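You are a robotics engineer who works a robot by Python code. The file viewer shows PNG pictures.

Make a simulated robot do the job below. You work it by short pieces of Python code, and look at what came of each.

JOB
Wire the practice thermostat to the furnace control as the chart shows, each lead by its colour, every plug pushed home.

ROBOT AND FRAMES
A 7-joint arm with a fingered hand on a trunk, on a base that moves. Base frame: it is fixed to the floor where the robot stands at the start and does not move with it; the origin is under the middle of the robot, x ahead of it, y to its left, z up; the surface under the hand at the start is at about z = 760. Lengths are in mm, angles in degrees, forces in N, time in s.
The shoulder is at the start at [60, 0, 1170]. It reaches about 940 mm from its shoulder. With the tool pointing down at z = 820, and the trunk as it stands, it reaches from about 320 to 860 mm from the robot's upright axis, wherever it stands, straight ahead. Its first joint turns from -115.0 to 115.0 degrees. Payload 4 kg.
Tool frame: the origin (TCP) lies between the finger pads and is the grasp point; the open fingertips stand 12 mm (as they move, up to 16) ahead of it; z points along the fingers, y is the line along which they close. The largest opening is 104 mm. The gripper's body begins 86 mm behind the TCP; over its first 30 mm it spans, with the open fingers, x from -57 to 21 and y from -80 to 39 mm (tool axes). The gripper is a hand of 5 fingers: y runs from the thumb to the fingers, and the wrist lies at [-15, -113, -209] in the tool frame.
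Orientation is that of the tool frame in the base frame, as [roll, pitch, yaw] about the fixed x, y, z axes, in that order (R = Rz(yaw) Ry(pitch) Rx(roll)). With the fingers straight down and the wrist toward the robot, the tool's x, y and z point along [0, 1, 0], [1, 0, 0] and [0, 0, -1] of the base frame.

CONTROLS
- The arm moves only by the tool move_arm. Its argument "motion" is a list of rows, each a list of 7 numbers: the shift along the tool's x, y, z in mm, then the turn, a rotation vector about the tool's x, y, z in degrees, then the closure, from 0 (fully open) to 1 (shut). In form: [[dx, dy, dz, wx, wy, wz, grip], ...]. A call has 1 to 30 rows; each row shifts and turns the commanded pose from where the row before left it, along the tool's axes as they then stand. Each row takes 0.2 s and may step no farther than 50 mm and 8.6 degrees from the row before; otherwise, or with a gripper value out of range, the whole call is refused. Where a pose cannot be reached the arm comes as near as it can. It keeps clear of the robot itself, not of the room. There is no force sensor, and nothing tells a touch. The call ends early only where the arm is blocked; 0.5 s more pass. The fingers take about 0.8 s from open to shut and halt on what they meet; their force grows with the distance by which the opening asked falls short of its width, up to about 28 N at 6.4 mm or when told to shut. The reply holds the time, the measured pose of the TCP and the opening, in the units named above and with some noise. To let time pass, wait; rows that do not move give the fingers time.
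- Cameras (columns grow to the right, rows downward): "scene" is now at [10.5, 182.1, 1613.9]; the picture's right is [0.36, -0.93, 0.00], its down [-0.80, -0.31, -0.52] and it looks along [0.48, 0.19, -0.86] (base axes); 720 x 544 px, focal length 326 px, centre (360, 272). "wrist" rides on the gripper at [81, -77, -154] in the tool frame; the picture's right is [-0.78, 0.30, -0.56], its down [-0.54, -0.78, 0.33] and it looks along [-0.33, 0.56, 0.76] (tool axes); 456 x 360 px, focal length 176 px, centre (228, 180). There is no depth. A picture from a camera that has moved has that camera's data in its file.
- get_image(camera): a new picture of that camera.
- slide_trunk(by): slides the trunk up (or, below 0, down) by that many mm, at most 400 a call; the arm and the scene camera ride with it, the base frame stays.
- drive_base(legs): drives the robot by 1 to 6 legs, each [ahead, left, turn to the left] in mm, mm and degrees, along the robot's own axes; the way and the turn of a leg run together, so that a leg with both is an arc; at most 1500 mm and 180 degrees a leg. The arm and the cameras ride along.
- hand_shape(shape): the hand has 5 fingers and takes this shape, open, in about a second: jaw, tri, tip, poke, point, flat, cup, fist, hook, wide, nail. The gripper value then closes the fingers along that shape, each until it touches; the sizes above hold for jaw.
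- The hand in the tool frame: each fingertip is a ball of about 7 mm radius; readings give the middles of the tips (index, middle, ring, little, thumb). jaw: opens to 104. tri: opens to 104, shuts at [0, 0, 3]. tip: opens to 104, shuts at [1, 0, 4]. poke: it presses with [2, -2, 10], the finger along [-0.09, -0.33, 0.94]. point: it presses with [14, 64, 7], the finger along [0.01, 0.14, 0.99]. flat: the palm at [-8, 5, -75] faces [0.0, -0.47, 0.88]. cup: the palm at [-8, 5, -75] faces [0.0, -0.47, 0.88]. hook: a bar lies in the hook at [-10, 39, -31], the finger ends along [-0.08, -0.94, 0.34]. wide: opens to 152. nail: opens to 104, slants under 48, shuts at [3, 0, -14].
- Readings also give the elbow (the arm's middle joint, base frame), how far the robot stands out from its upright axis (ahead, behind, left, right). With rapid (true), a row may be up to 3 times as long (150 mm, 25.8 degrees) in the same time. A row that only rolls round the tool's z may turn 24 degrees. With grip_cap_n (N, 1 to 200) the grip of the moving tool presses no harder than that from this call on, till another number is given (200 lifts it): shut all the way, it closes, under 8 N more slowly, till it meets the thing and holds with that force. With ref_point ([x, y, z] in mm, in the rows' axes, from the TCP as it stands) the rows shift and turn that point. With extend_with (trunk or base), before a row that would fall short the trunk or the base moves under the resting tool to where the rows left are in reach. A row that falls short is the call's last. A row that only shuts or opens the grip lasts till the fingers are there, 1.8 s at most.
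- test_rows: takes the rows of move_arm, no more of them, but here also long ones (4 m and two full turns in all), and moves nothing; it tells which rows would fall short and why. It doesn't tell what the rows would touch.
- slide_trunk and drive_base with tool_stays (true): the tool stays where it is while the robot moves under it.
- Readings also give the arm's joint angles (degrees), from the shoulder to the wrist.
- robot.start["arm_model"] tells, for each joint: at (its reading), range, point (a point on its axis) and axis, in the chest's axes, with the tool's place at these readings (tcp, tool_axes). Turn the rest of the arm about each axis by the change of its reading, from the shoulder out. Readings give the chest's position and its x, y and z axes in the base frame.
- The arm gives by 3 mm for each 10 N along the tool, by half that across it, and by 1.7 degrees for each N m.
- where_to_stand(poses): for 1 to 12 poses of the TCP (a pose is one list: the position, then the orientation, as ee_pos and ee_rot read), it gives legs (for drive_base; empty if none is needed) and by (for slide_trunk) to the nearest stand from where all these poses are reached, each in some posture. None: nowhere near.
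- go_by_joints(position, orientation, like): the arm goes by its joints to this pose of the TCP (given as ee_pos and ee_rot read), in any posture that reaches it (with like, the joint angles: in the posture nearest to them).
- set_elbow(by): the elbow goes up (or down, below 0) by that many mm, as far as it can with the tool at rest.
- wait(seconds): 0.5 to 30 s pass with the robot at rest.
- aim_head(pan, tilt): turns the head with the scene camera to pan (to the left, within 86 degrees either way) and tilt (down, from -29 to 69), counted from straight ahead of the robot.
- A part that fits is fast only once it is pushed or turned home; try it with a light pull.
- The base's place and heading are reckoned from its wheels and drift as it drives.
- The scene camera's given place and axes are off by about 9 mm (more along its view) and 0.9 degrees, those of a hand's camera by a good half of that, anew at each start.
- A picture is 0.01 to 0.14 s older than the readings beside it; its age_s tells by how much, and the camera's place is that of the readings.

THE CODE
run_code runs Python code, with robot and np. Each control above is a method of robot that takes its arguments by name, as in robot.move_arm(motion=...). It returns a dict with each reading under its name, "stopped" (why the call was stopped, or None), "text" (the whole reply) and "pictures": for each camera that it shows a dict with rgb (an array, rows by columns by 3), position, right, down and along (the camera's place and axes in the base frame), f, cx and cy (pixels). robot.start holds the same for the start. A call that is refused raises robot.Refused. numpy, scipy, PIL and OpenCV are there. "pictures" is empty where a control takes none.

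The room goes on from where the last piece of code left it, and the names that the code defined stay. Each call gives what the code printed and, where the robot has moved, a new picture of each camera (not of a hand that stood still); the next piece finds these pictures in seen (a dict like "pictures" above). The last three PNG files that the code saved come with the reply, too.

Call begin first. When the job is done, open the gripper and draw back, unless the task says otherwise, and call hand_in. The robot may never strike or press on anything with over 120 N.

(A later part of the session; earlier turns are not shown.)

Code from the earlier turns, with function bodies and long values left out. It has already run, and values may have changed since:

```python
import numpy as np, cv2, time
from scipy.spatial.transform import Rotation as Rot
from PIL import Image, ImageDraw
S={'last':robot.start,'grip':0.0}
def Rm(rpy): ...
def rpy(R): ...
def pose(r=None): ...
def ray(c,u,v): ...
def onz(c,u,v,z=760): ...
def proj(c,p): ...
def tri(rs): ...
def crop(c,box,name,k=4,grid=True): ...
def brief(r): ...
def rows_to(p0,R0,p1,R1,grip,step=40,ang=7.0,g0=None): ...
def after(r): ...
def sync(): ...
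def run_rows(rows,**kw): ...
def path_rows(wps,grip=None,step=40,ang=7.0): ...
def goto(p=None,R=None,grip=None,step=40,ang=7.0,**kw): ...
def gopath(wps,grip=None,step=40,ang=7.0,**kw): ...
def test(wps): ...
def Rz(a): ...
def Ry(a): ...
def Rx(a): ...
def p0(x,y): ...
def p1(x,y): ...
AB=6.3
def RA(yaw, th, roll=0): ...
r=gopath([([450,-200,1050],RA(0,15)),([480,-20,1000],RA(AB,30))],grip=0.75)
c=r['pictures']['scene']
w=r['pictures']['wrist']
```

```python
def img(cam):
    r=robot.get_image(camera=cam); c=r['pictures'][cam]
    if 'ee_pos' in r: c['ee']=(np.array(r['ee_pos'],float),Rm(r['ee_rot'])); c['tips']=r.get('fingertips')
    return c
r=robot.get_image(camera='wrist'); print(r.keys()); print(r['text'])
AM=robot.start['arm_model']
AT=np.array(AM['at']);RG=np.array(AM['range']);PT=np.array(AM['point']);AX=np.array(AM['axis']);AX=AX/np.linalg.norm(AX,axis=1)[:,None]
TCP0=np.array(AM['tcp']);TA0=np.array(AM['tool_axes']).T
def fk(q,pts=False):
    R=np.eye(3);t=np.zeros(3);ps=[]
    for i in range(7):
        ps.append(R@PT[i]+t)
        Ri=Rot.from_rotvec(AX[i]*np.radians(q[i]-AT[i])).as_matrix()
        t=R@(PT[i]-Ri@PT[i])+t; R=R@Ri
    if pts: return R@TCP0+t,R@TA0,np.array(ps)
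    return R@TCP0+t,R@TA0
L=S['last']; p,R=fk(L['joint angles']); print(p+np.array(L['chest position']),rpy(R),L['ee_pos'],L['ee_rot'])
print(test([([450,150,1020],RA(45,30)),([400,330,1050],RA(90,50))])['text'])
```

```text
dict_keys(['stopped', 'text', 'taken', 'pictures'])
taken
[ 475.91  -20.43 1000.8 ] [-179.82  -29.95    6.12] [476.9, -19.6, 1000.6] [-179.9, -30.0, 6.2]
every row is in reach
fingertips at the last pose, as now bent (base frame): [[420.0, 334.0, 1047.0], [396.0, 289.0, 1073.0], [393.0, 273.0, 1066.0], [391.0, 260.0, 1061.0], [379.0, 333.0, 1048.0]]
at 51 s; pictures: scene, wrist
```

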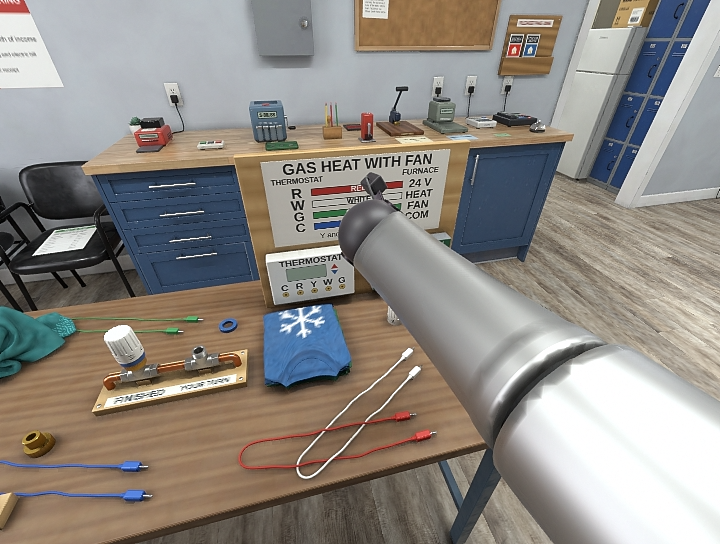

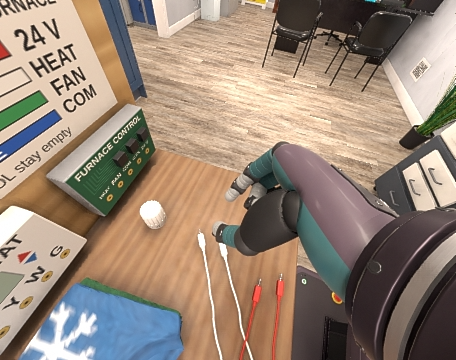

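```python
r=gopath([([450,150,1020],RA(45,30)),([400,330,1050],RA(90,60))]); brief(r)
r=after(robot.aim_head(pan=20,tilt=35))
c=img('scene'); u=proj(c,r['ee_pos']); print(u)
crop(c,(u[0]-60,u[1]-140,u[0]+180,u[1]+60),'a.png',6)
```

```text
t 54.5 pos [438.5, 198.4, 1027.6] rot [-176.8, -37.7, 54.9] w 24.6 stop None 
  J [-63.2, -17.9, -22.6, 108.9, -40.8, 49.7, 102.2] elbow [12.9, -94.8, 1202.6]
[443.94 300.74]
at 56 s; pictures: scene, wrist, a.png
```

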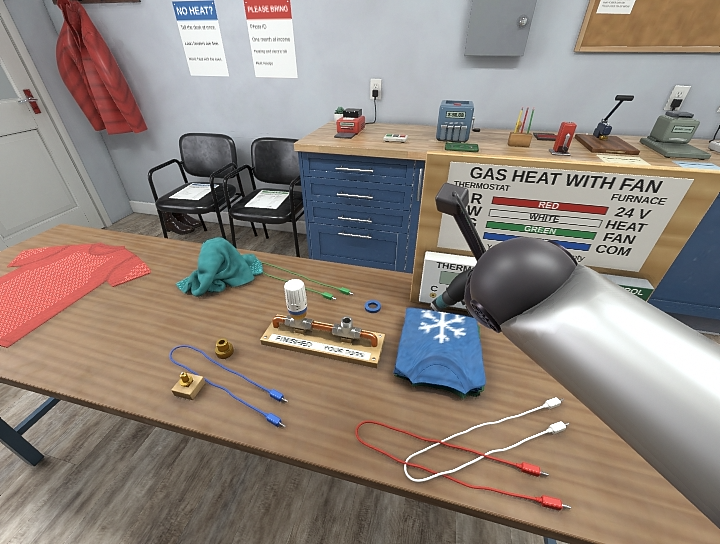

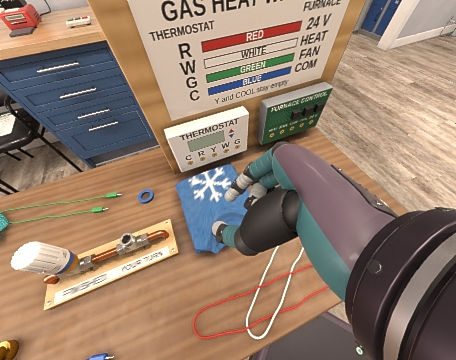

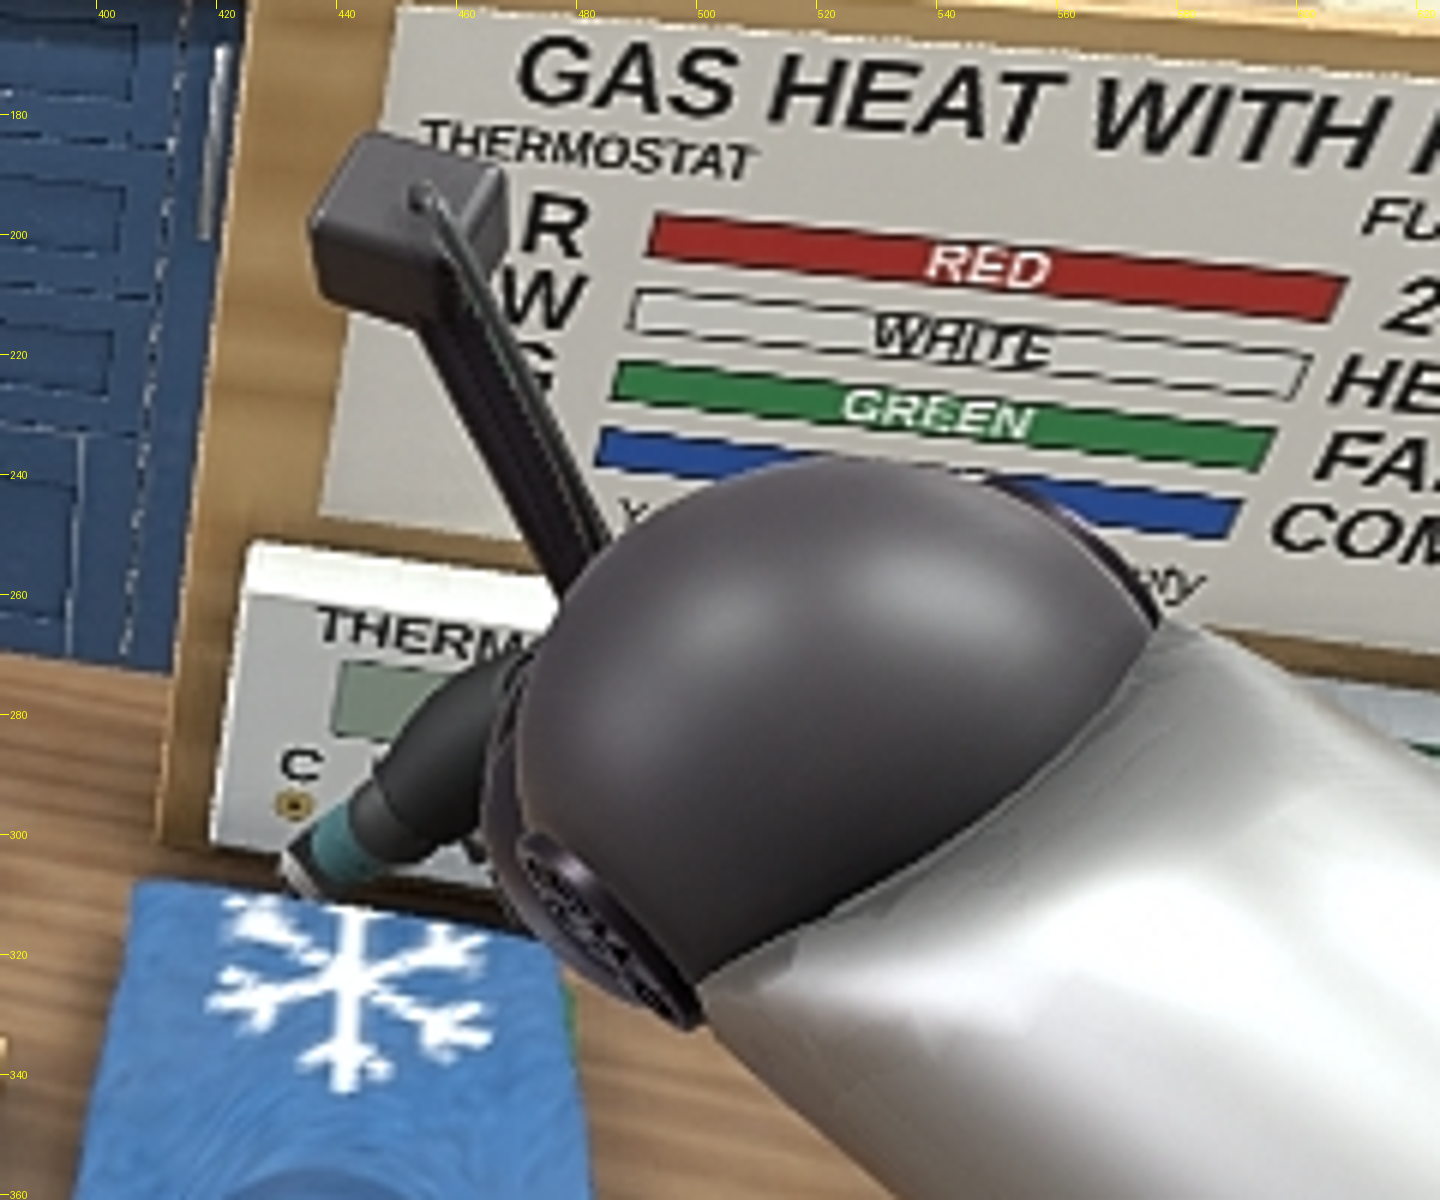

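```python
def run_rows(rows,check=True,**kw):
    r=None
    for i in range(0,len(rows),30):
        ch=rows[i:i+30]
        r=robot.move_arm(motion=ch,**kw); S['last']=r
        p,R=S['cmd']
        for w in ch:
            p=p+R@np.array(w[:3]); R=R@Rot.from_rotvec(w[3:6],degrees=True).as_matrix()
        S['cmd']=(p,R); S['grip']=ch[-1][6]
        extra=[l for l in r['text'].split('\n') if l.split(':')[0] not in KNOWN]
        if extra: print('NOTE',extra)
        pm,Rmm=pose(r); e=np.linalg.norm(pm-p); ea=np.degrees(Rot.from_matrix(R.T@Rmm).magnitude())
        if r['stopped'] or (check and (e>8 or ea>3)) or any('short' in l for l in extra):
            print('SHORT/STOPPED',r['stopped'],'err',pm-p,ea); sync(); S['bad']=True
            raise RuntimeError('move did not complete')
    return r
KNOWN={'time_s','ee_pos','ee_rot','width','shape','fingertips','joint angles','elbow',"joints allow a turn about the tool's z of",'trunk travel left (down, up)','robot x, y, heading','stands out','chest position','chest axes','head pan, tilt'}
sync()
r=after(robot.slide_trunk(by=200,tool_stays=True)); brief(r); sync()
print(r['text'])
```

```text
t 56.6 pos [438.4, 197.9, 1027.4] rot [-176.8, -37.8, 54.9] w 24.6 stop None 
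  J [-61.2, -17.7, -21.3, 110.1, -40.5, 48.3, 102.5] elbow [8.5, -92.9, 1210.1]
time_s: 56.6
ee_pos: [438.4, 197.9, 1027.4]
ee_rot: [-176.8, -37.8, 54.9]
width: 24.6
shape: tip
fingertips: [[0.5, 20.4, 3.4], [-9.4, -4.2, -47.1], [-24.4, -6.3, -54.2], [-36.9, -9.5, -61.8], [0.2, -21.1, 3.1]]
joint angles: [-61.2, -17.7, -21.3, 110.1, -40.5, 48.3, 102.5]
elbow: [8.5, -92.9, 1210.1]
out of reach, approached as far as the arm can: row 1
trunk travel left (down, up): [-458.0, 532.0]
robot x, y, heading: [-1.8, 0.9, 0.2]
stands out: [472.0, 276.0, 276.0, 276.0]
chest position: [-0.2, 1.1, 876.4]
chest axes: [[1.0, 0.0, -0.0004], [0.0, 1.0, -0.0007], [0.0004, 0.0007, 1.0]]
head pan, tilt: [20.1, 35.0]
at 57 s; pictures: scene, wrist
```

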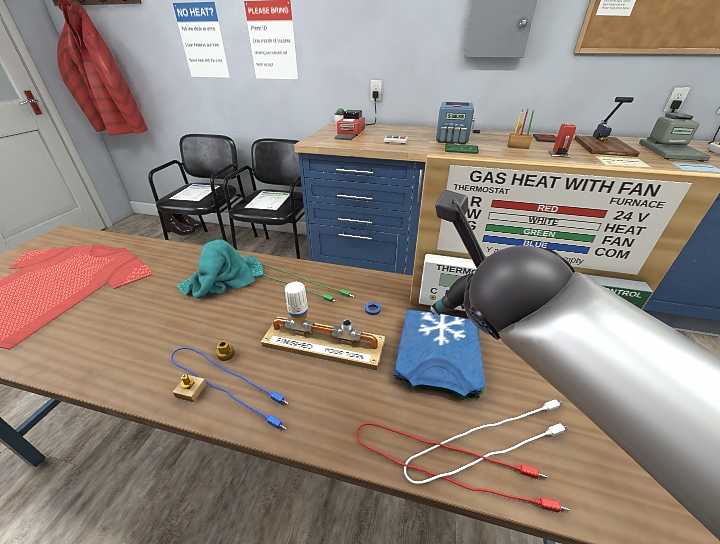

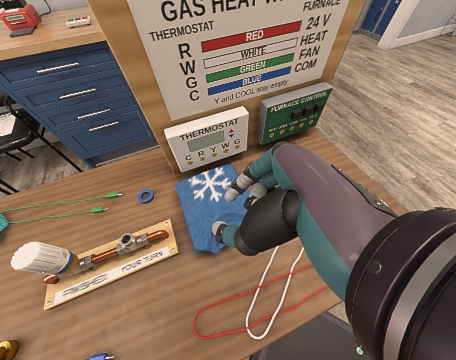

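```python
r=after(robot.slide_trunk(by=150)); brief(r); sync()
print(test([([520,260,1150],RA(70,25)),([540,400,1080],RA(90,20))])['text'])
r=gopath([([520,260,1150],RA(70,25)),([540,400,1080],RA(90,20))]); brief(r)
c=img('scene'); u=proj(c,r['ee_pos']); print(u)
crop(c,(u[0]-80,u[1]-160,u[0]+160,u[1]+40),'a.png',6)
```

```text
t 59.0 pos [437.8, 197.8, 1175.6] rot [-176.8, -37.7, 54.9] w 24.6 stop None 
  J [-61.0, -17.5, -21.2, 110.4, -40.5, 47.9, 102.6] elbow [9.2, -92.5, 1364.1]
every row is in reach
fingertips at the last pose, as now bent (base frame): [[560.0, 401.0, 1078.0], [536.0, 375.0, 1123.0], [533.0, 358.0, 1125.0], [531.0, 344.0, 1128.0], [519.0, 401.0, 1079.0]]
t 60.9 pos [538.9, 399.8, 1081.8] rot [179.9, -19.8, 90.0] w 24.6 stop None 
  J [-54.7, 24.4, -19.8, 79.0, -3.6, 37.6, 48.3] elbow [147.0, 116.8, 1347.0]
[348.12 288.65]
at 61 s; pictures: scene, wrist, a.png
```

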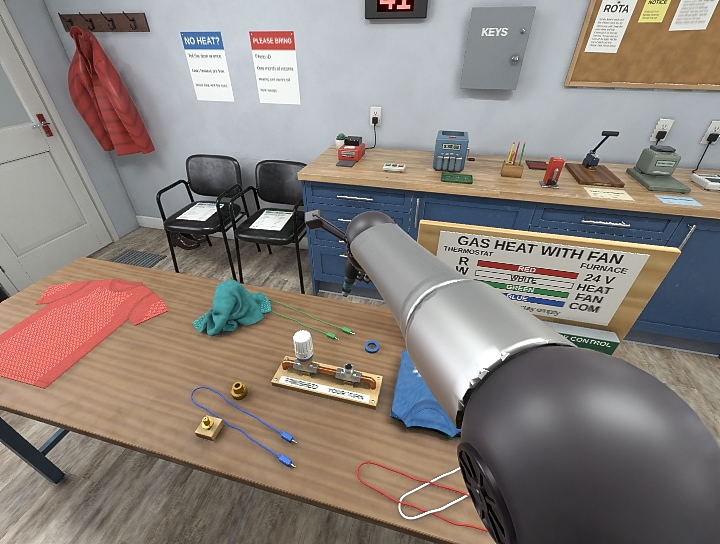

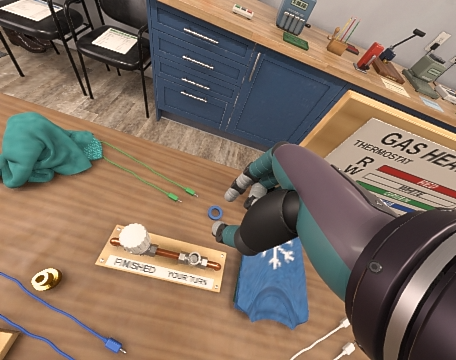

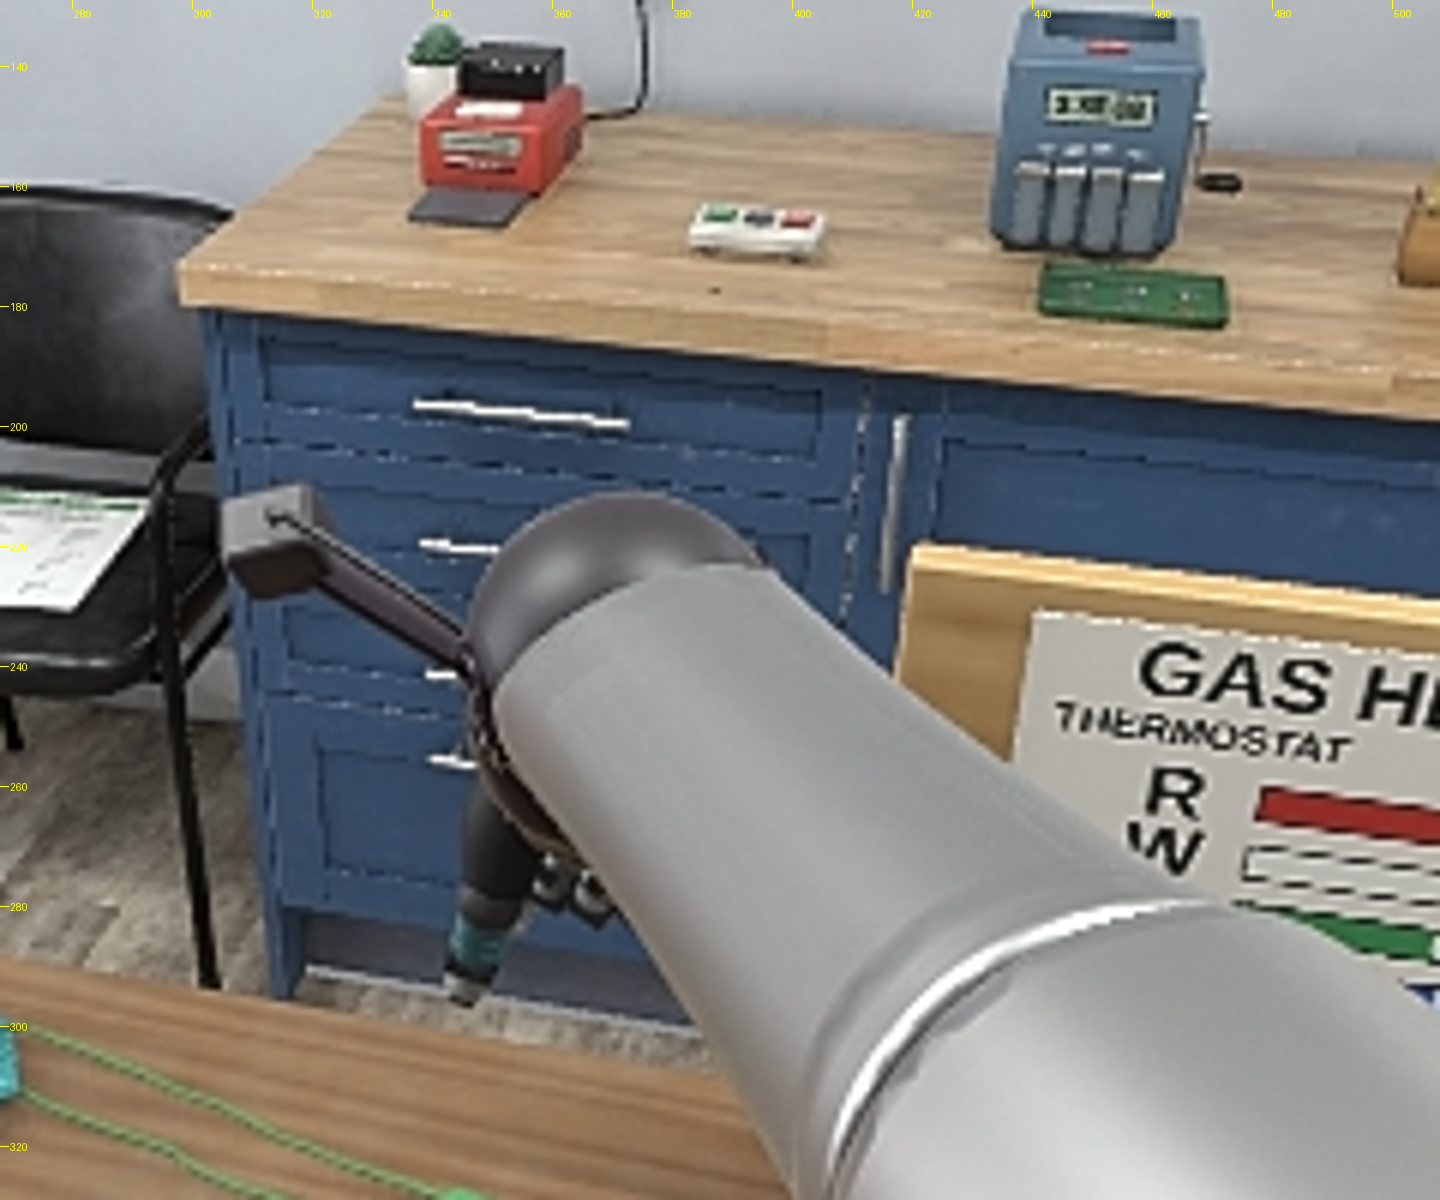

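```python
print(test([([560,400,1100],RA(90,90,35))])['text'])
r=gopath([([560,400,1100],RA(90,90,35))]); brief(r)
c=img('scene'); u=proj(c,r['ee_pos']); print(u)
im=crop(c,(u[0]-30,u[1]-90,u[0]+150,u[1]+60),'a.png',8)
p,R=pose(r); d=ImageDraw.Draw(im); x0,y0=int(round(u[0]-30)),int(round(u[1]-90))
for t in r['fingertips']+[[0,0,0]]:
    q=(proj(c,p+R@np.array(t))-[x0,y0])*8; d.ellipse([q[0]-3,q[1]-3,q[0]+3,q[1]+3],fill=(255,0,0))
for th,col in [(30,(255,255,0)),(45,(0,255,255))]:
    t=np.radians(th); a=np.array([np.cos(t),0,np.sin(t)])
    q0=(proj(c,p+R@(a*30))-[x0,y0])*8;q1=(proj(c,p+R@(a*-100))-[x0,y0])*8; d.line([tuple(q0),tuple(q1)],fill=col)
im.save('a.png')
```

```text
every row is in reach
fingertips at the last pose, as now bent (base frame): [[576.0, 404.0, 1091.0], [552.0, 353.0, 1097.0], [540.0, 345.0, 1086.0], [532.0, 338.0, 1077.0], [543.0, 403.0, 1114.0]]
t 64.8 pos [559.2, 400.4, 1101.9] rot [-90.3, -55.2, 0.4] w 24.6 stop None 
  J [-6.9, 26.5, 23.9, 98.2, 102.1, 24.0, -5.8] elbow [217.2, 15.7, 1344.0]
[350.96 275.99]
at 65 s; pictures: scene, wrist, a.png
```

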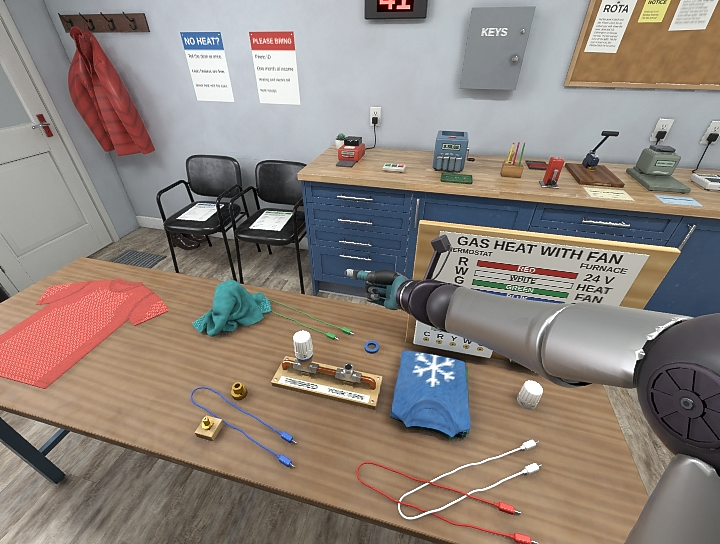

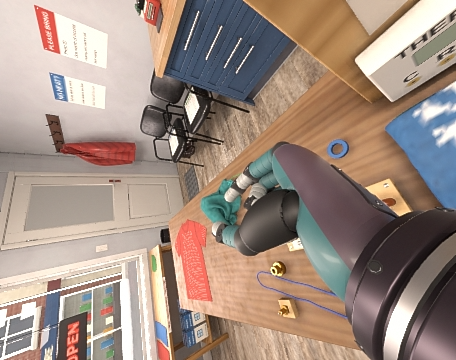

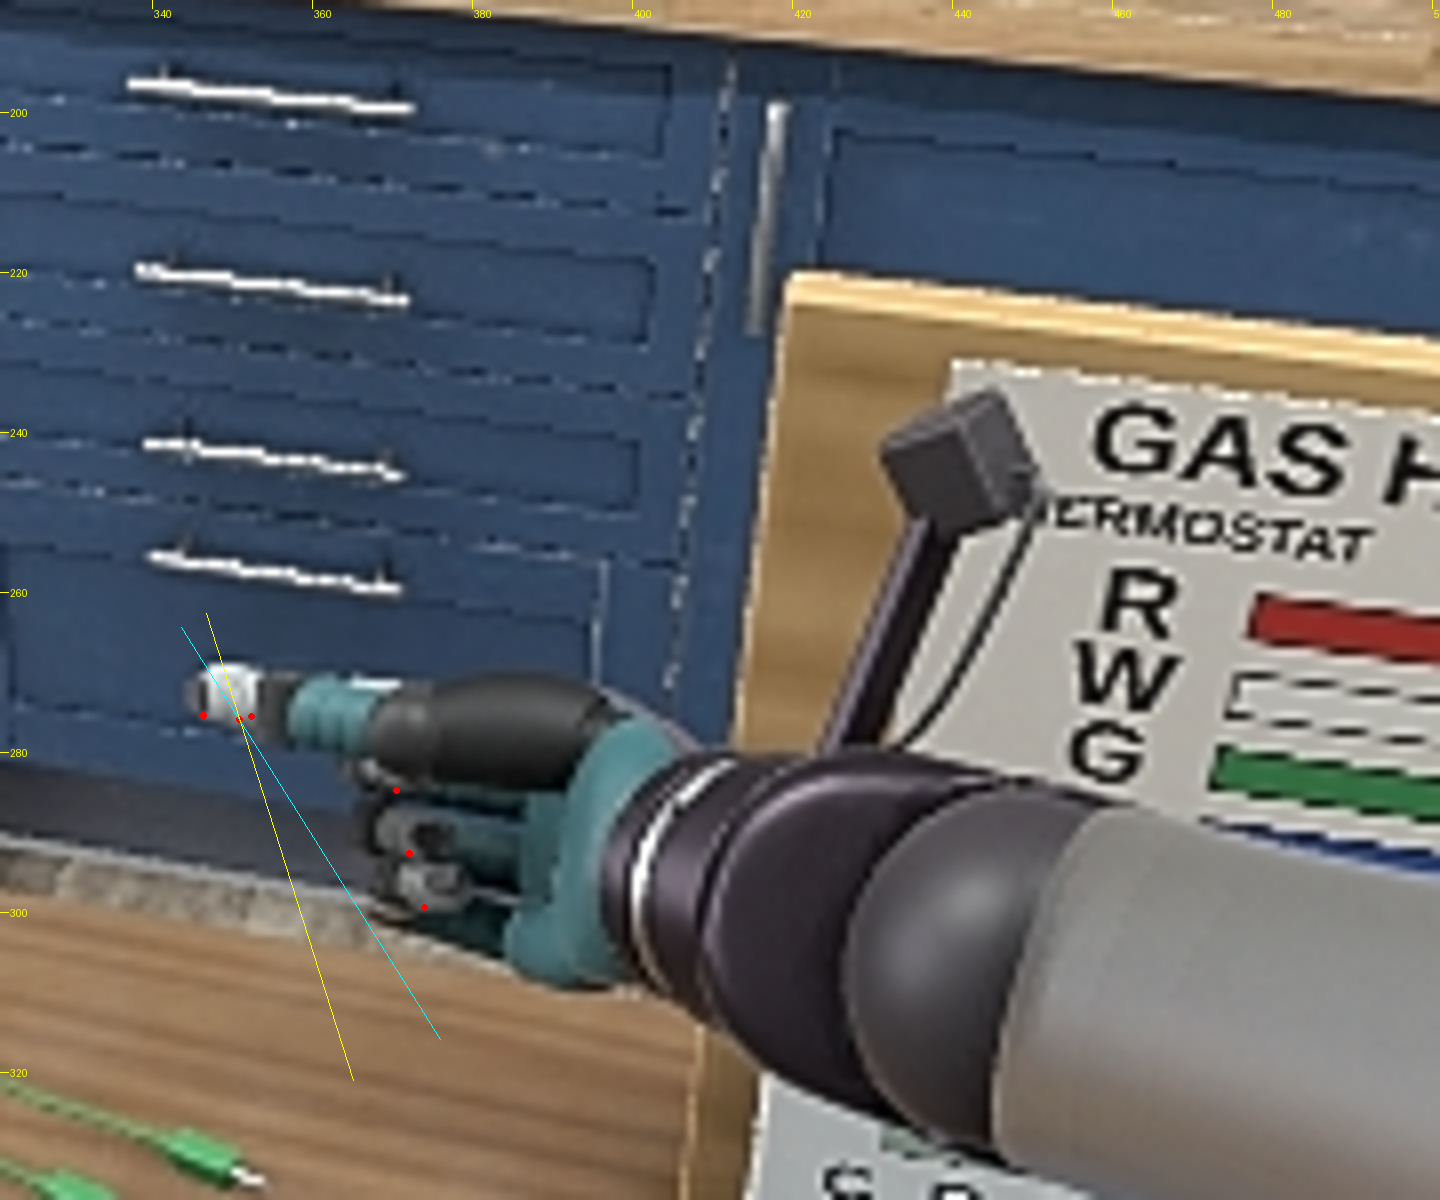

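```python
HP=np.array([[0,20,3,9],[0,-20,3,9],[5,45,-35,12],[8,35,-80,16],[-50,35,-42,11],[-30,38,-36,11],[-12,38,-32,11],[-45,20,-90,16],[0,-45,-40,14],[0,-55,-85,20],[86,-85,-165,30],[-15,-113,-209,55],[-15,-70,-150,48]],float)
B={'o':np.array([730.,30,825]),'a':6.3}
def bax(): a=np.radians(B['a']); return np.array([np.cos(a),np.sin(a),0]),np.array([-np.sin(a),np.cos(a),0])
def bp(n,u,z): ex,ey=bax(); return np.array([B['o'][0],B['o'][1],0])+ex*n+ey*u+np.array([0,0,z])
def tob(p): ex,ey=bax(); q=np.array(p)-B['o']; return np.array([q@ex,q@ey,p[2]])
def boxd(q,lo,hi): return np.linalg.norm(np.maximum(0,np.maximum(np.array(lo)-q,q-np.array(hi))))
BOX={'board':([27,-270,755],[50,275,1165]),'units':([0,-242,793],[30,242,933]),'shirt':([-260,85,755],[-25,280,808]),'cap':([-120,-88,755],[-68,-36,830]),'valve':([-260,300,755],[-130,650,800]),'vhead':([-210,500,755],[-130,590,890])}
def clear(p,R):
    out={}
    for n,(lo,hi) in BOX.items():
        out[n]=round(min(boxd(tob(p+R@h[:3]),lo,hi)-h[3] for h in HP))
    out['table']=round(min((p+R@h[:3])[2]-h[3]-758 for h in HP))
    return out
def pathclear(wps):
    p,R=S['cmd']; m={}
    for w in path_rows(wps,step=15,ang=4):
        p=p+R@np.array(w[:3]); R=R@Rot.from_rotvec(w[3:6],degrees=True).as_matrix()
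        for k,v in clear(p,R).items(): m[k]=min(m.get(k,9999),v)
    return m
views=[(bp(-130,280,960),RA(90,30)),(bp(-100,200,900),RA(75,40,-20)),(bp(-90,160,890),RA(40,35,0)),(bp(-90,120,890),RA(AB,40,0)),(bp(-100,60,900),RA(20,55,25)),(bp(-100,20,900),RA(60,30,-25))]
print(pathclear(views)); print(test(views)['text'])
for v in views: print(clear(*v))
```

```text
{'board': 91, 'units': 64, 'shirt': 68, 'cap': 53, 'valve': 120, 'vhead': 205, 'table': 101}
every row is in reach
fingertips at the last pose, as now bent (base frame): [[647.0, 31.0, 908.0], [597.0, 21.0, 934.0], [586.0, 7.0, 931.0], [578.0, -4.0, 931.0], [615.0, 49.0, 891.0]]
{'board': 102, 'units': 95, 'shirt': 140, 'cap': 275, 'valve': 149, 'vhead': 218, 'table': 190}
{'board': 92, 'units': 66, 'shirt': 74, 'cap': 171, 'valve': 121, 'vhead': 283, 'table': 124}
{'board': 93, 'units': 66, 'shirt': 71, 'cap': 135, 'valve': 145, 'vhead': 303, 'table': 121}
{'board': 106, 'units': 79, 'shirt': 71, 'cap': 126, 'valve': 168, 'vhead': 253, 'table': 121}
{'board': 111, 'units': 84, 'shirt': 78, 'cap': 64, 'valve': 238, 'vhead': 405, 'table': 101}
{'board': 101, 'units': 75, 'shirt': 88, 'cap': 80, 'valve': 272, 'vhead': 390, 'table': 122}
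at 65 s; pictures: scene, wrist
```

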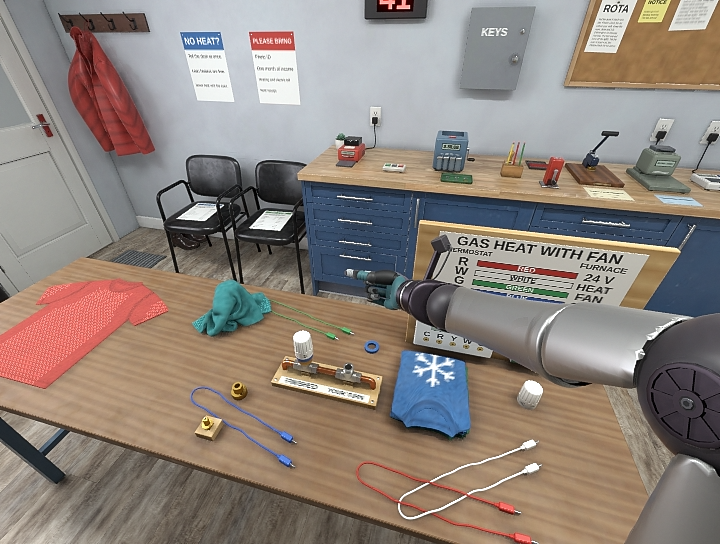

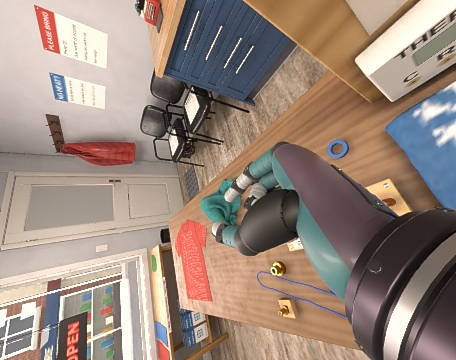

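```python
def snap(n=1,settle=0.6):
    if settle: r=after(robot.wait(seconds=settle))
    cs=[robot.get_image(camera='wrist')['pictures']['wrist'] for i in range(n)]
    c=dict(cs[0])
    if n>1:
        c['rgb']=np.mean([x['rgb'].astype(float) for x in cs],0).round().astype(np.uint8)
        for k in ['position','right','down','along']: c[k]=np.mean([x[k] for x in cs],0)
    c['ee']=pose(); c['tips']=np.array(S['last']['fingertips']); c['J']=S['last']['joint angles']
    return c
def sheet(cs,name,k=2,cols=3):
    h,w=cs[0]['rgb'].shape[:2]; rows=(len(cs)+cols-1)//cols
    im=Image.new('RGB',(int(w*k)*cols,int(h*k)*rows))
    for i,c in enumerate(cs): im.paste(Image.fromarray(c['rgb']).resize((int(w*k),int(h*k)),Image.BICUBIC),((i%cols)*int(w*k),(i//cols)*int(h*k)))
    im.save(name)
V=[]
for v in views:
    r=goto(*v); brief(r); V.append(snap(3))
sheet(V,'a.png',1.3)
```

```text
t 67.3 pos [570.1, 294.2, 962.5] rot [179.9, -29.8, 90.1] w 24.6 stop None 
  J [-24.3, 25.3, -0.5, 100.8, 41.6, 10.7, -4.1] elbow [194.6, 60.9, 1343.8]
t 69.5 pos [609.1, 216.6, 902.8] rot [154.4, -37.2, 91.5] w 24.6 stop None 
  J [19.4, 46.7, 45.9, 115.0, 13.0, -42.2, 0.2] elbow [302.3, -86.5, 1267.0]
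t 71.9 pos [624.3, 179.0, 892.1] rot [179.5, -35.2, 40.2] w 24.6 stop None 
  J [5.8, 41.3, 40.2, 104.5, 75.3, -47.5, -15.6] elbow [288.1, -20.7, 1290.6]
t 74.0 pos [629.8, 138.5, 892.0] rot [179.5, -39.9, 6.7] w 24.6 stop None 
  J [-3.4, 46.7, 37.0, 95.2, 89.6, -72.1, 1.2] elbow [313.3, 16.8, 1270.3]
t 76.1 pos [626.2, 78.4, 903.1] rot [-141.3, -48.0, -10.5] w 24.6 stop None 
  J [23.4, 37.3, 41.6, 113.9, 62.4, -34.5, 28.0] elbow [253.7, -85.9, 1307.3]
t 79.3 pos [628.7, 37.5, 903.9] rot [151.4, -26.7, 74.0] w 24.6 stop None 
  J [19.9, 36.7, 28.0, 118.5, 18.4, -44.3, 2.9] elbow [256.1, -71.2, 1307.2]
at 80 s; pictures: scene, wrist, a.png
```

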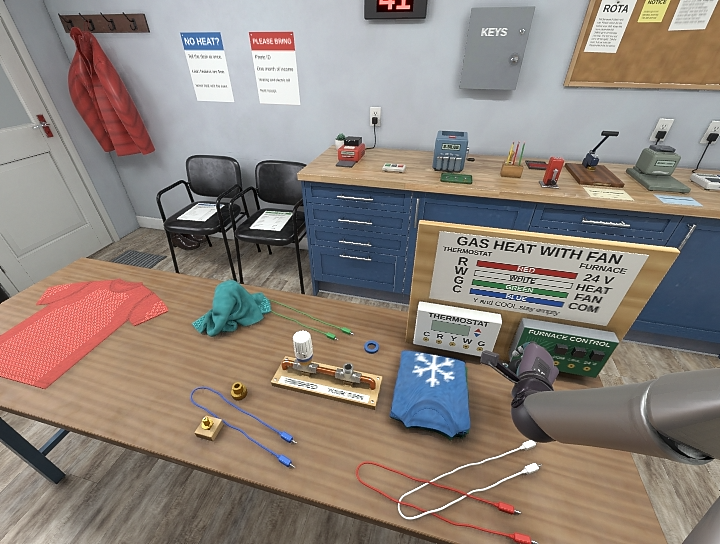

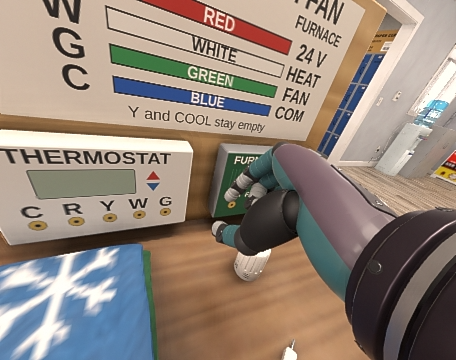

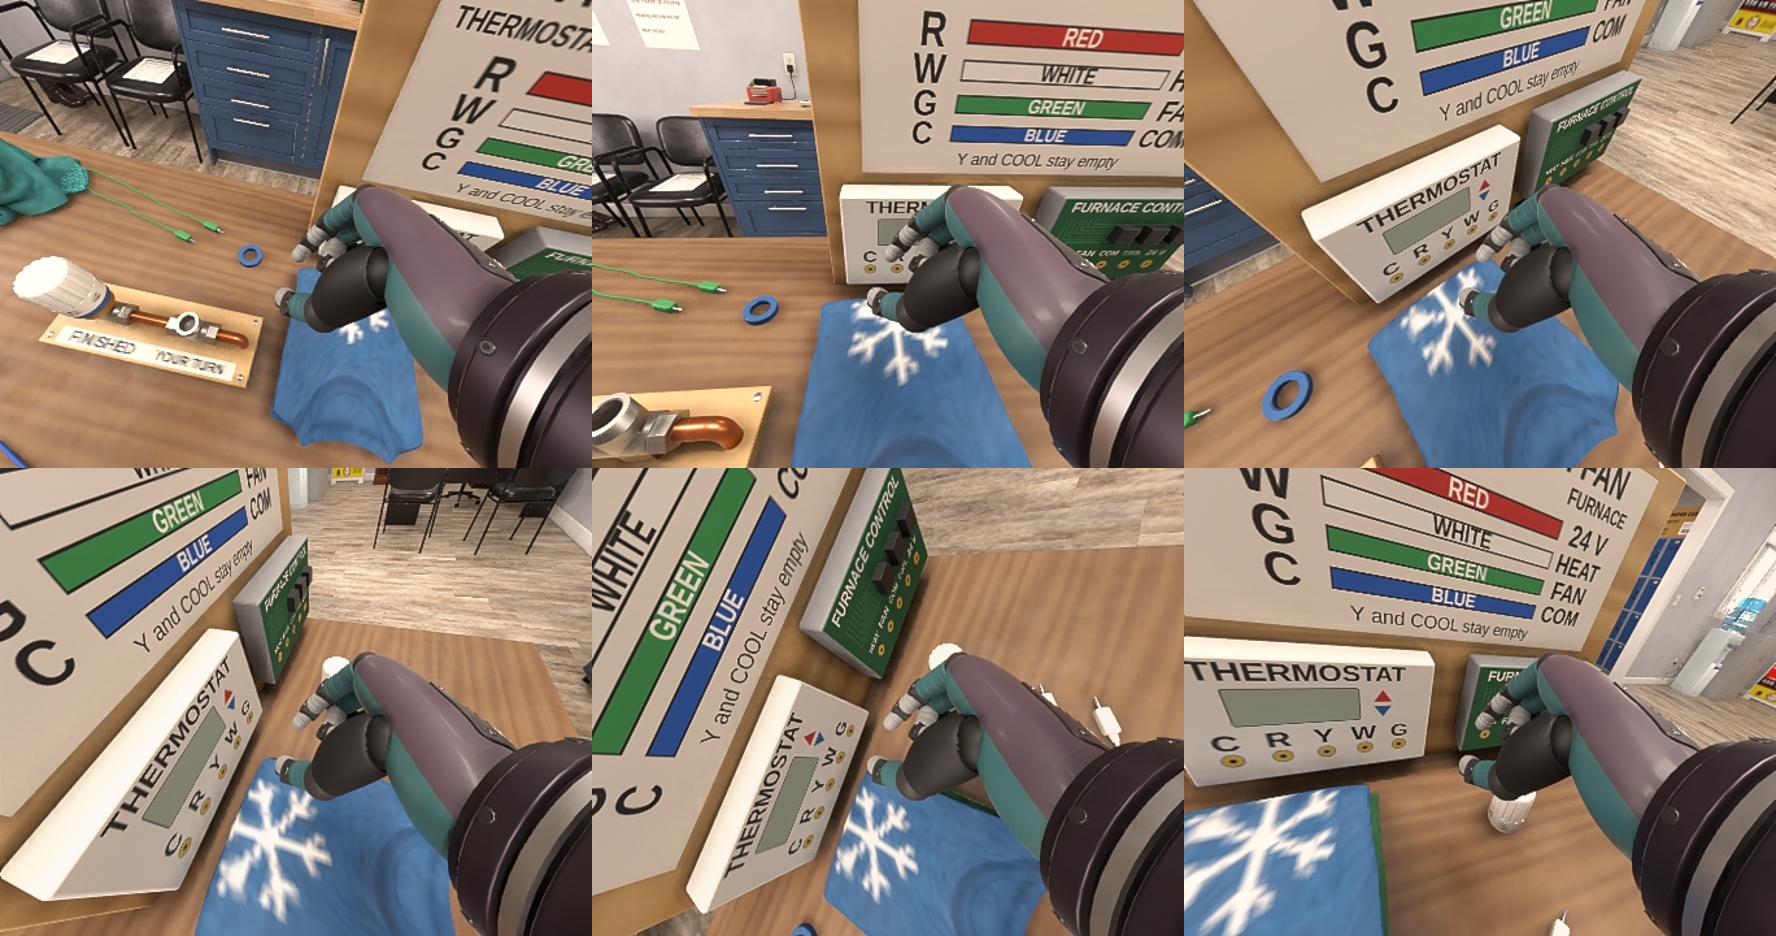

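```python
views=[(bp(-100,-100,900),RA(55,30,-20)),(bp(-80,-200,885),RA(60,25,-30)),(bp(-70,-230,880),RA(25,40,0)),(bp(-70,-160,890),RA(AB,35,0)),(bp(-90,-120,900),RA(-10,55,25)),(bp(-130,-80,930),RA(30,10,10)),(bp(-170,-60,900),RA(45,65,-10))]
pc=pathclear(views); print(pc); t=test(views)['text']; print(t)
assert min(pc.values())>30
for v in views:
    r=goto(*v); brief(r); V.append(snap(3))
sheet(V[6:],'a.png',1.3)
crop(V[7],(0,80,260,280),'b.png',5)
```

```text
{'board': 80, 'units': 53, 'shirt': 97, 'cap': 51, 'valve': 284, 'vhead': 404, 'table': 101}
every row is in reach
fingertips at the last pose, as now bent (base frame): [[586.0, -60.0, 905.0], [532.0, -77.0, 914.0], [521.0, -86.0, 902.0], [513.0, -94.0, 894.0], [556.0, -32.0, 898.0]]
t 81.8 pos [642.1, -84.4, 902.2] rot [157.2, -28.1, 66.3] w 24.6 stop None 
  J [35.6, 36.8, 27.8, 112.9, 6.7, -30.3, 9.5] elbow [230.8, -122.3, 1307.9]
t 83.5 pos [673.9, -179.0, 886.8] rot [147.3, -21.4, 73.5] w 24.6 stop None 
  J [45.1, 47.3, 27.8, 103.4, -14.5, -34.5, 10.2] elbow [243.8, -184.1, 1266.6]
t 86.2 pos [687.6, -205.9, 882.7] rot [179.9, -40.2, 25.1] w 24.6 stop None 
  J [27.6, 42.4, 9.9, 94.6, 37.4, -11.9, 15.0] elbow [268.4, -108.7, 1287.9]
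t 88.4 pos [679.4, -135.5, 893.4] rot [180.0, -34.9, 6.5] w 24.6 stop None 
  J [-0.9, 39.7, -7.7, 94.3, 103.9, -26.9, -22.8] elbow [281.4, 5.6, 1296.8]
t 90.8 pos [655.2, -99.5, 902.3] rot [-140.7, -48.0, -41.3] w 24.6 stop None 
  J [-9.5, 35.5, -14.1, 104.8, 92.2, -19.9, 31.4] elbow [262.7, 34.7, 1313.9]
t 94.0 pos [610.3, -64.8, 931.9] rot [-170.0, -9.7, 28.3] w 24.6 stop None 
  J [21.4, 30.8, 25.2, 92.5, 134.1, -45.7, -88.6] elbow [228.0, -64.7, 1330.3]
t 97.4 pos [568.6, -49.2, 902.6] rot [156.8, -63.0, 65.9] w 24.6 stop None 
  J [-21.4, 51.8, -45.1, 128.2, 161.4, 76.9, -77.9] elbow [314.9, 100.7, 1244.2]
at 98 s; pictures: scene, wrist, a.png, b.png
```

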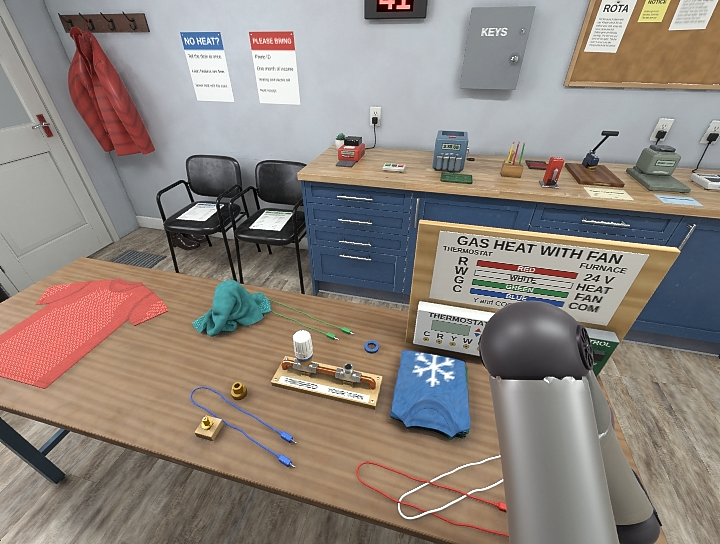

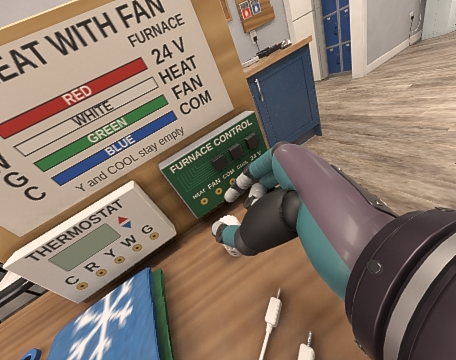

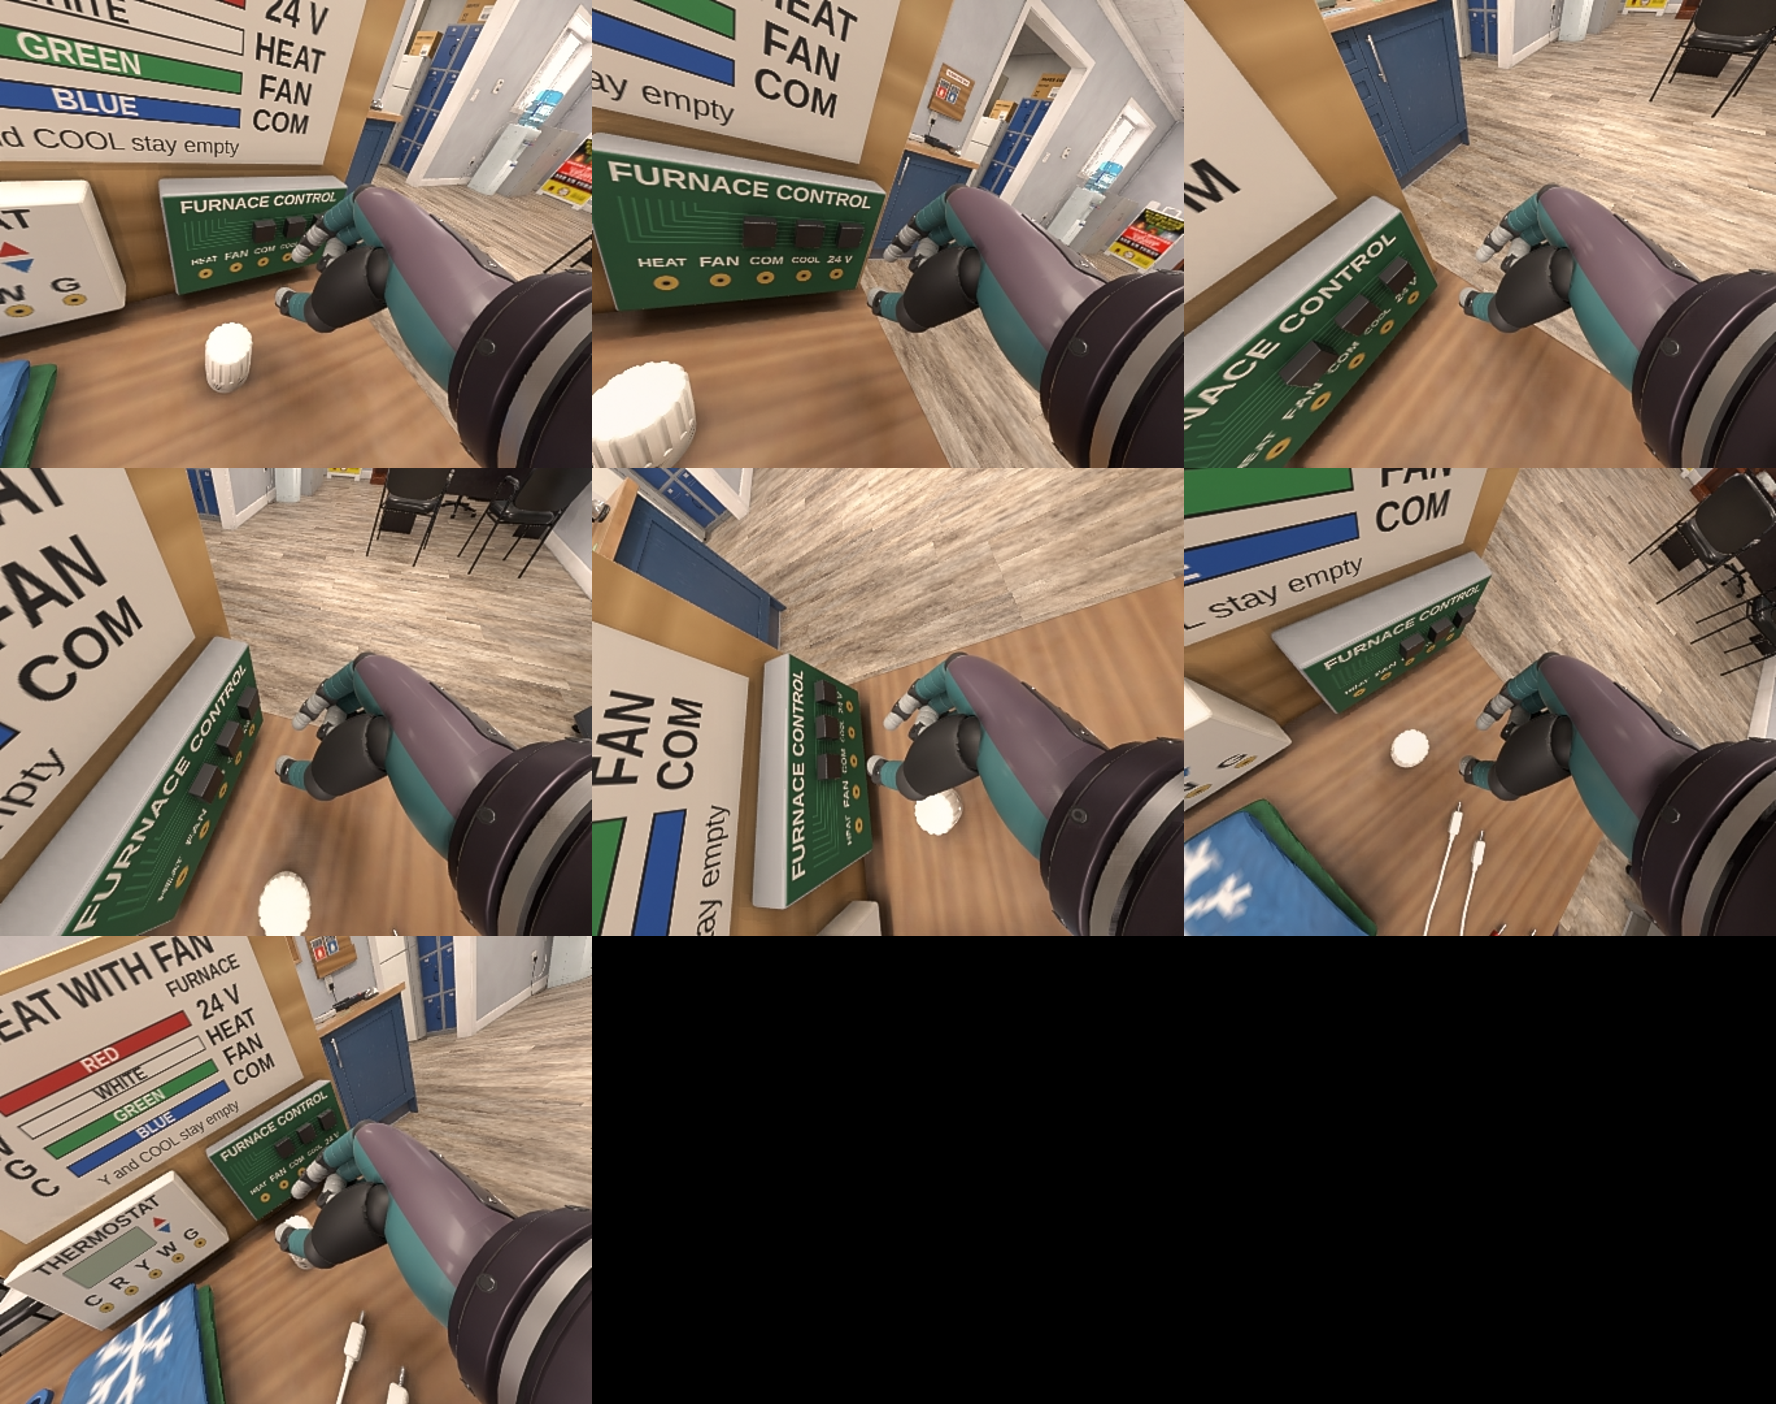

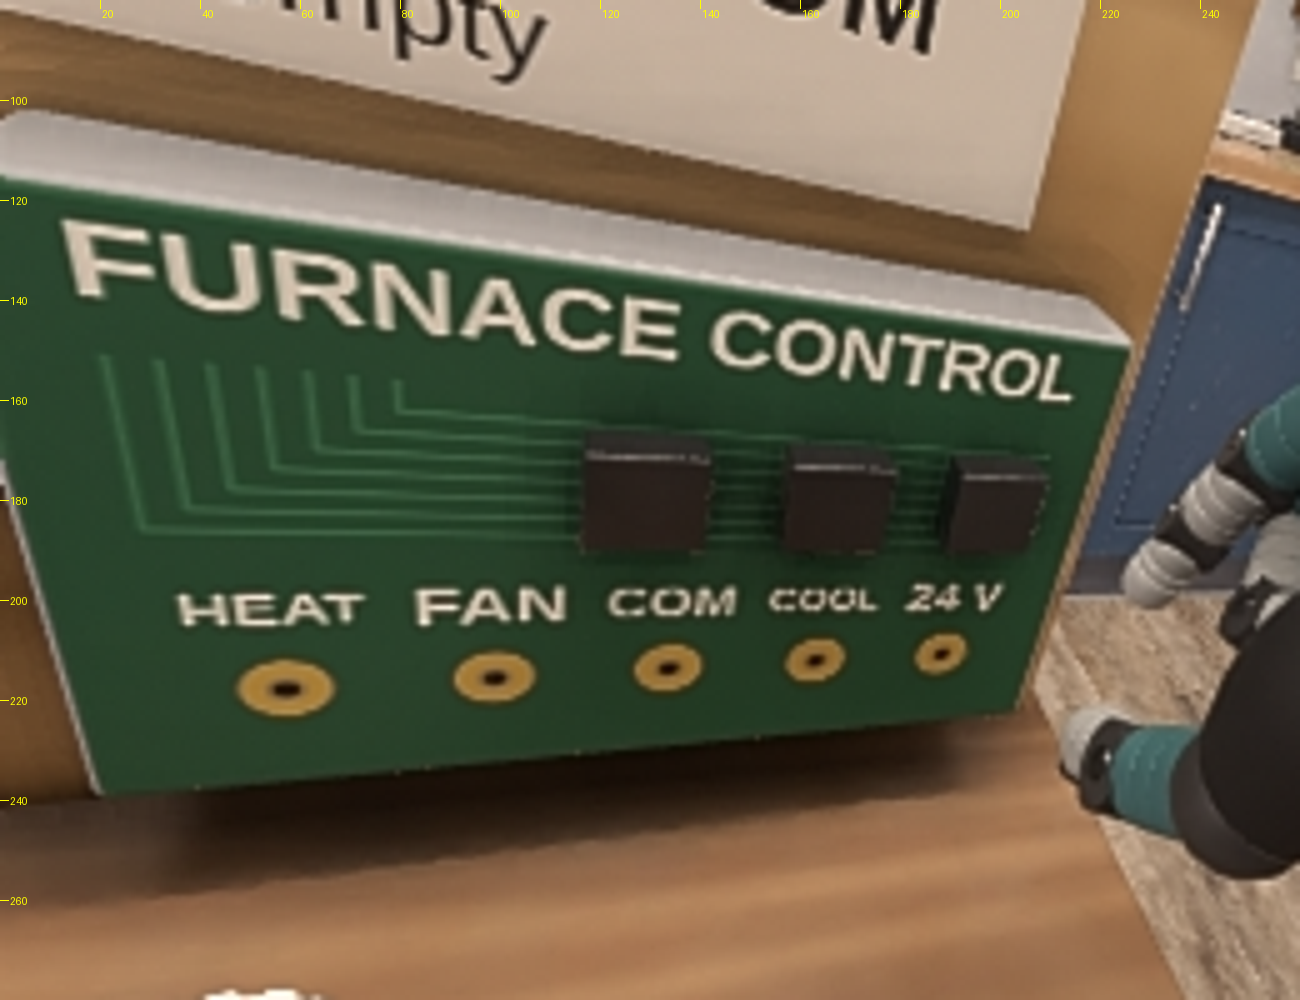

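```python
from scipy.optimize import least_squares
from scipy import ndimage as ndi
import pickle
NAMES=['C','R','Y','W','G','HEAT','FAN','COM','COOL','24V']
CAL={'dr':np.zeros(3),'dt':np.zeros(3),'f':1.0,'k':0.0}
def camRT(c,cal=None):
    cal=cal or CAL
    Rc=np.array([c['right'],c['down'],c['along']],float).T
    U,_,Vt=np.linalg.svd(Rc); Rc=U@Vt
    return Rc@Rot.from_rotvec(cal['dr'],degrees=True).as_matrix(), np.array(c['position'],float)+Rc@cal['dt']
def wproj(c,P,cal=None):
    cal=cal or CAL
    Rc,t=camRT(c,cal); q=(np.asarray(P,float)-t)@Rc
    x=q[...,:2]/q[...,2:3]; r2=(x**2).sum(-1,keepdims=True)
    return x*(1+cal['k']*r2)*c['f']*cal['f']+[c['cx'],c['cy']]     # continuous px (pixel centre = i+0.5)
def wray(c,u,v,cal=None):
    cal=cal or CAL
    Rc,t=camRT(c,cal); xd=np.array([u-c['cx'],v-c['cy']])/(c['f']*cal['f']); x=xd.copy()
    for i in range(8): x=xd/(1+cal['k']*(x@x))
    d=Rc@np.array([x[0],x[1],1]); return t,d/np.linalg.norm(d)
def wonz(c,u,v,z): o,d=wray(c,u,v); return o+d*(z-o[2])/d[2]
def rect(c,o,a,b,ha,hb,res=0.25,cal=None,pj=None):
    # image on the plane o + s*a (right) + t*b (down)
    s=np.arange(-ha,ha+1e-6,res); t=np.arange(-hb,hb+1e-6,res)
    Pp=np.asarray(o)+s[None,:,None]*np.asarray(a)+t[:,None,None]*np.asarray(b)
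    uv=(wproj(c,Pp,cal)-0.5).astype(np.float32)
    return cv2.remap(c['rgb'],uv[...,0],uv[...,1],cv2.INTER_CUBIC,borderMode=cv2.BORDER_CONSTANT)
UOFF=np.array([206,169.5,133,96.5,60,-60,-96.5,-133,-169.5,-206])
SK={n:bp(0,u,825) for n,u in zip(NAMES,UOFF)}
ex,ey=bax()
ims=[rect(c,bp(0,0,835),-ey,[0,0,-1],245,30,0.35) for c in V]
im=Image.fromarray(np.vstack(ims)); d=ImageDraw.Draw(im)
for i in range(len(V)):
    for u in UOFF:
        x=(245-u)/0.35;y=i*ims[0].shape[0]+40/0.35; d.line([x-8,y,x+8,y],fill=(255,0,0)); d.line([x,y-8,x,y+8],fill=(255,0,0))
im.save('a.png'); print(im.size)
```

```text
(1401, 2236)
at 98 s; pictures: none, as the robot has not moved
```

```python
im.resize((875,1397)).save('a.png')
```

```text
at 98 s; pictures: a.png
```

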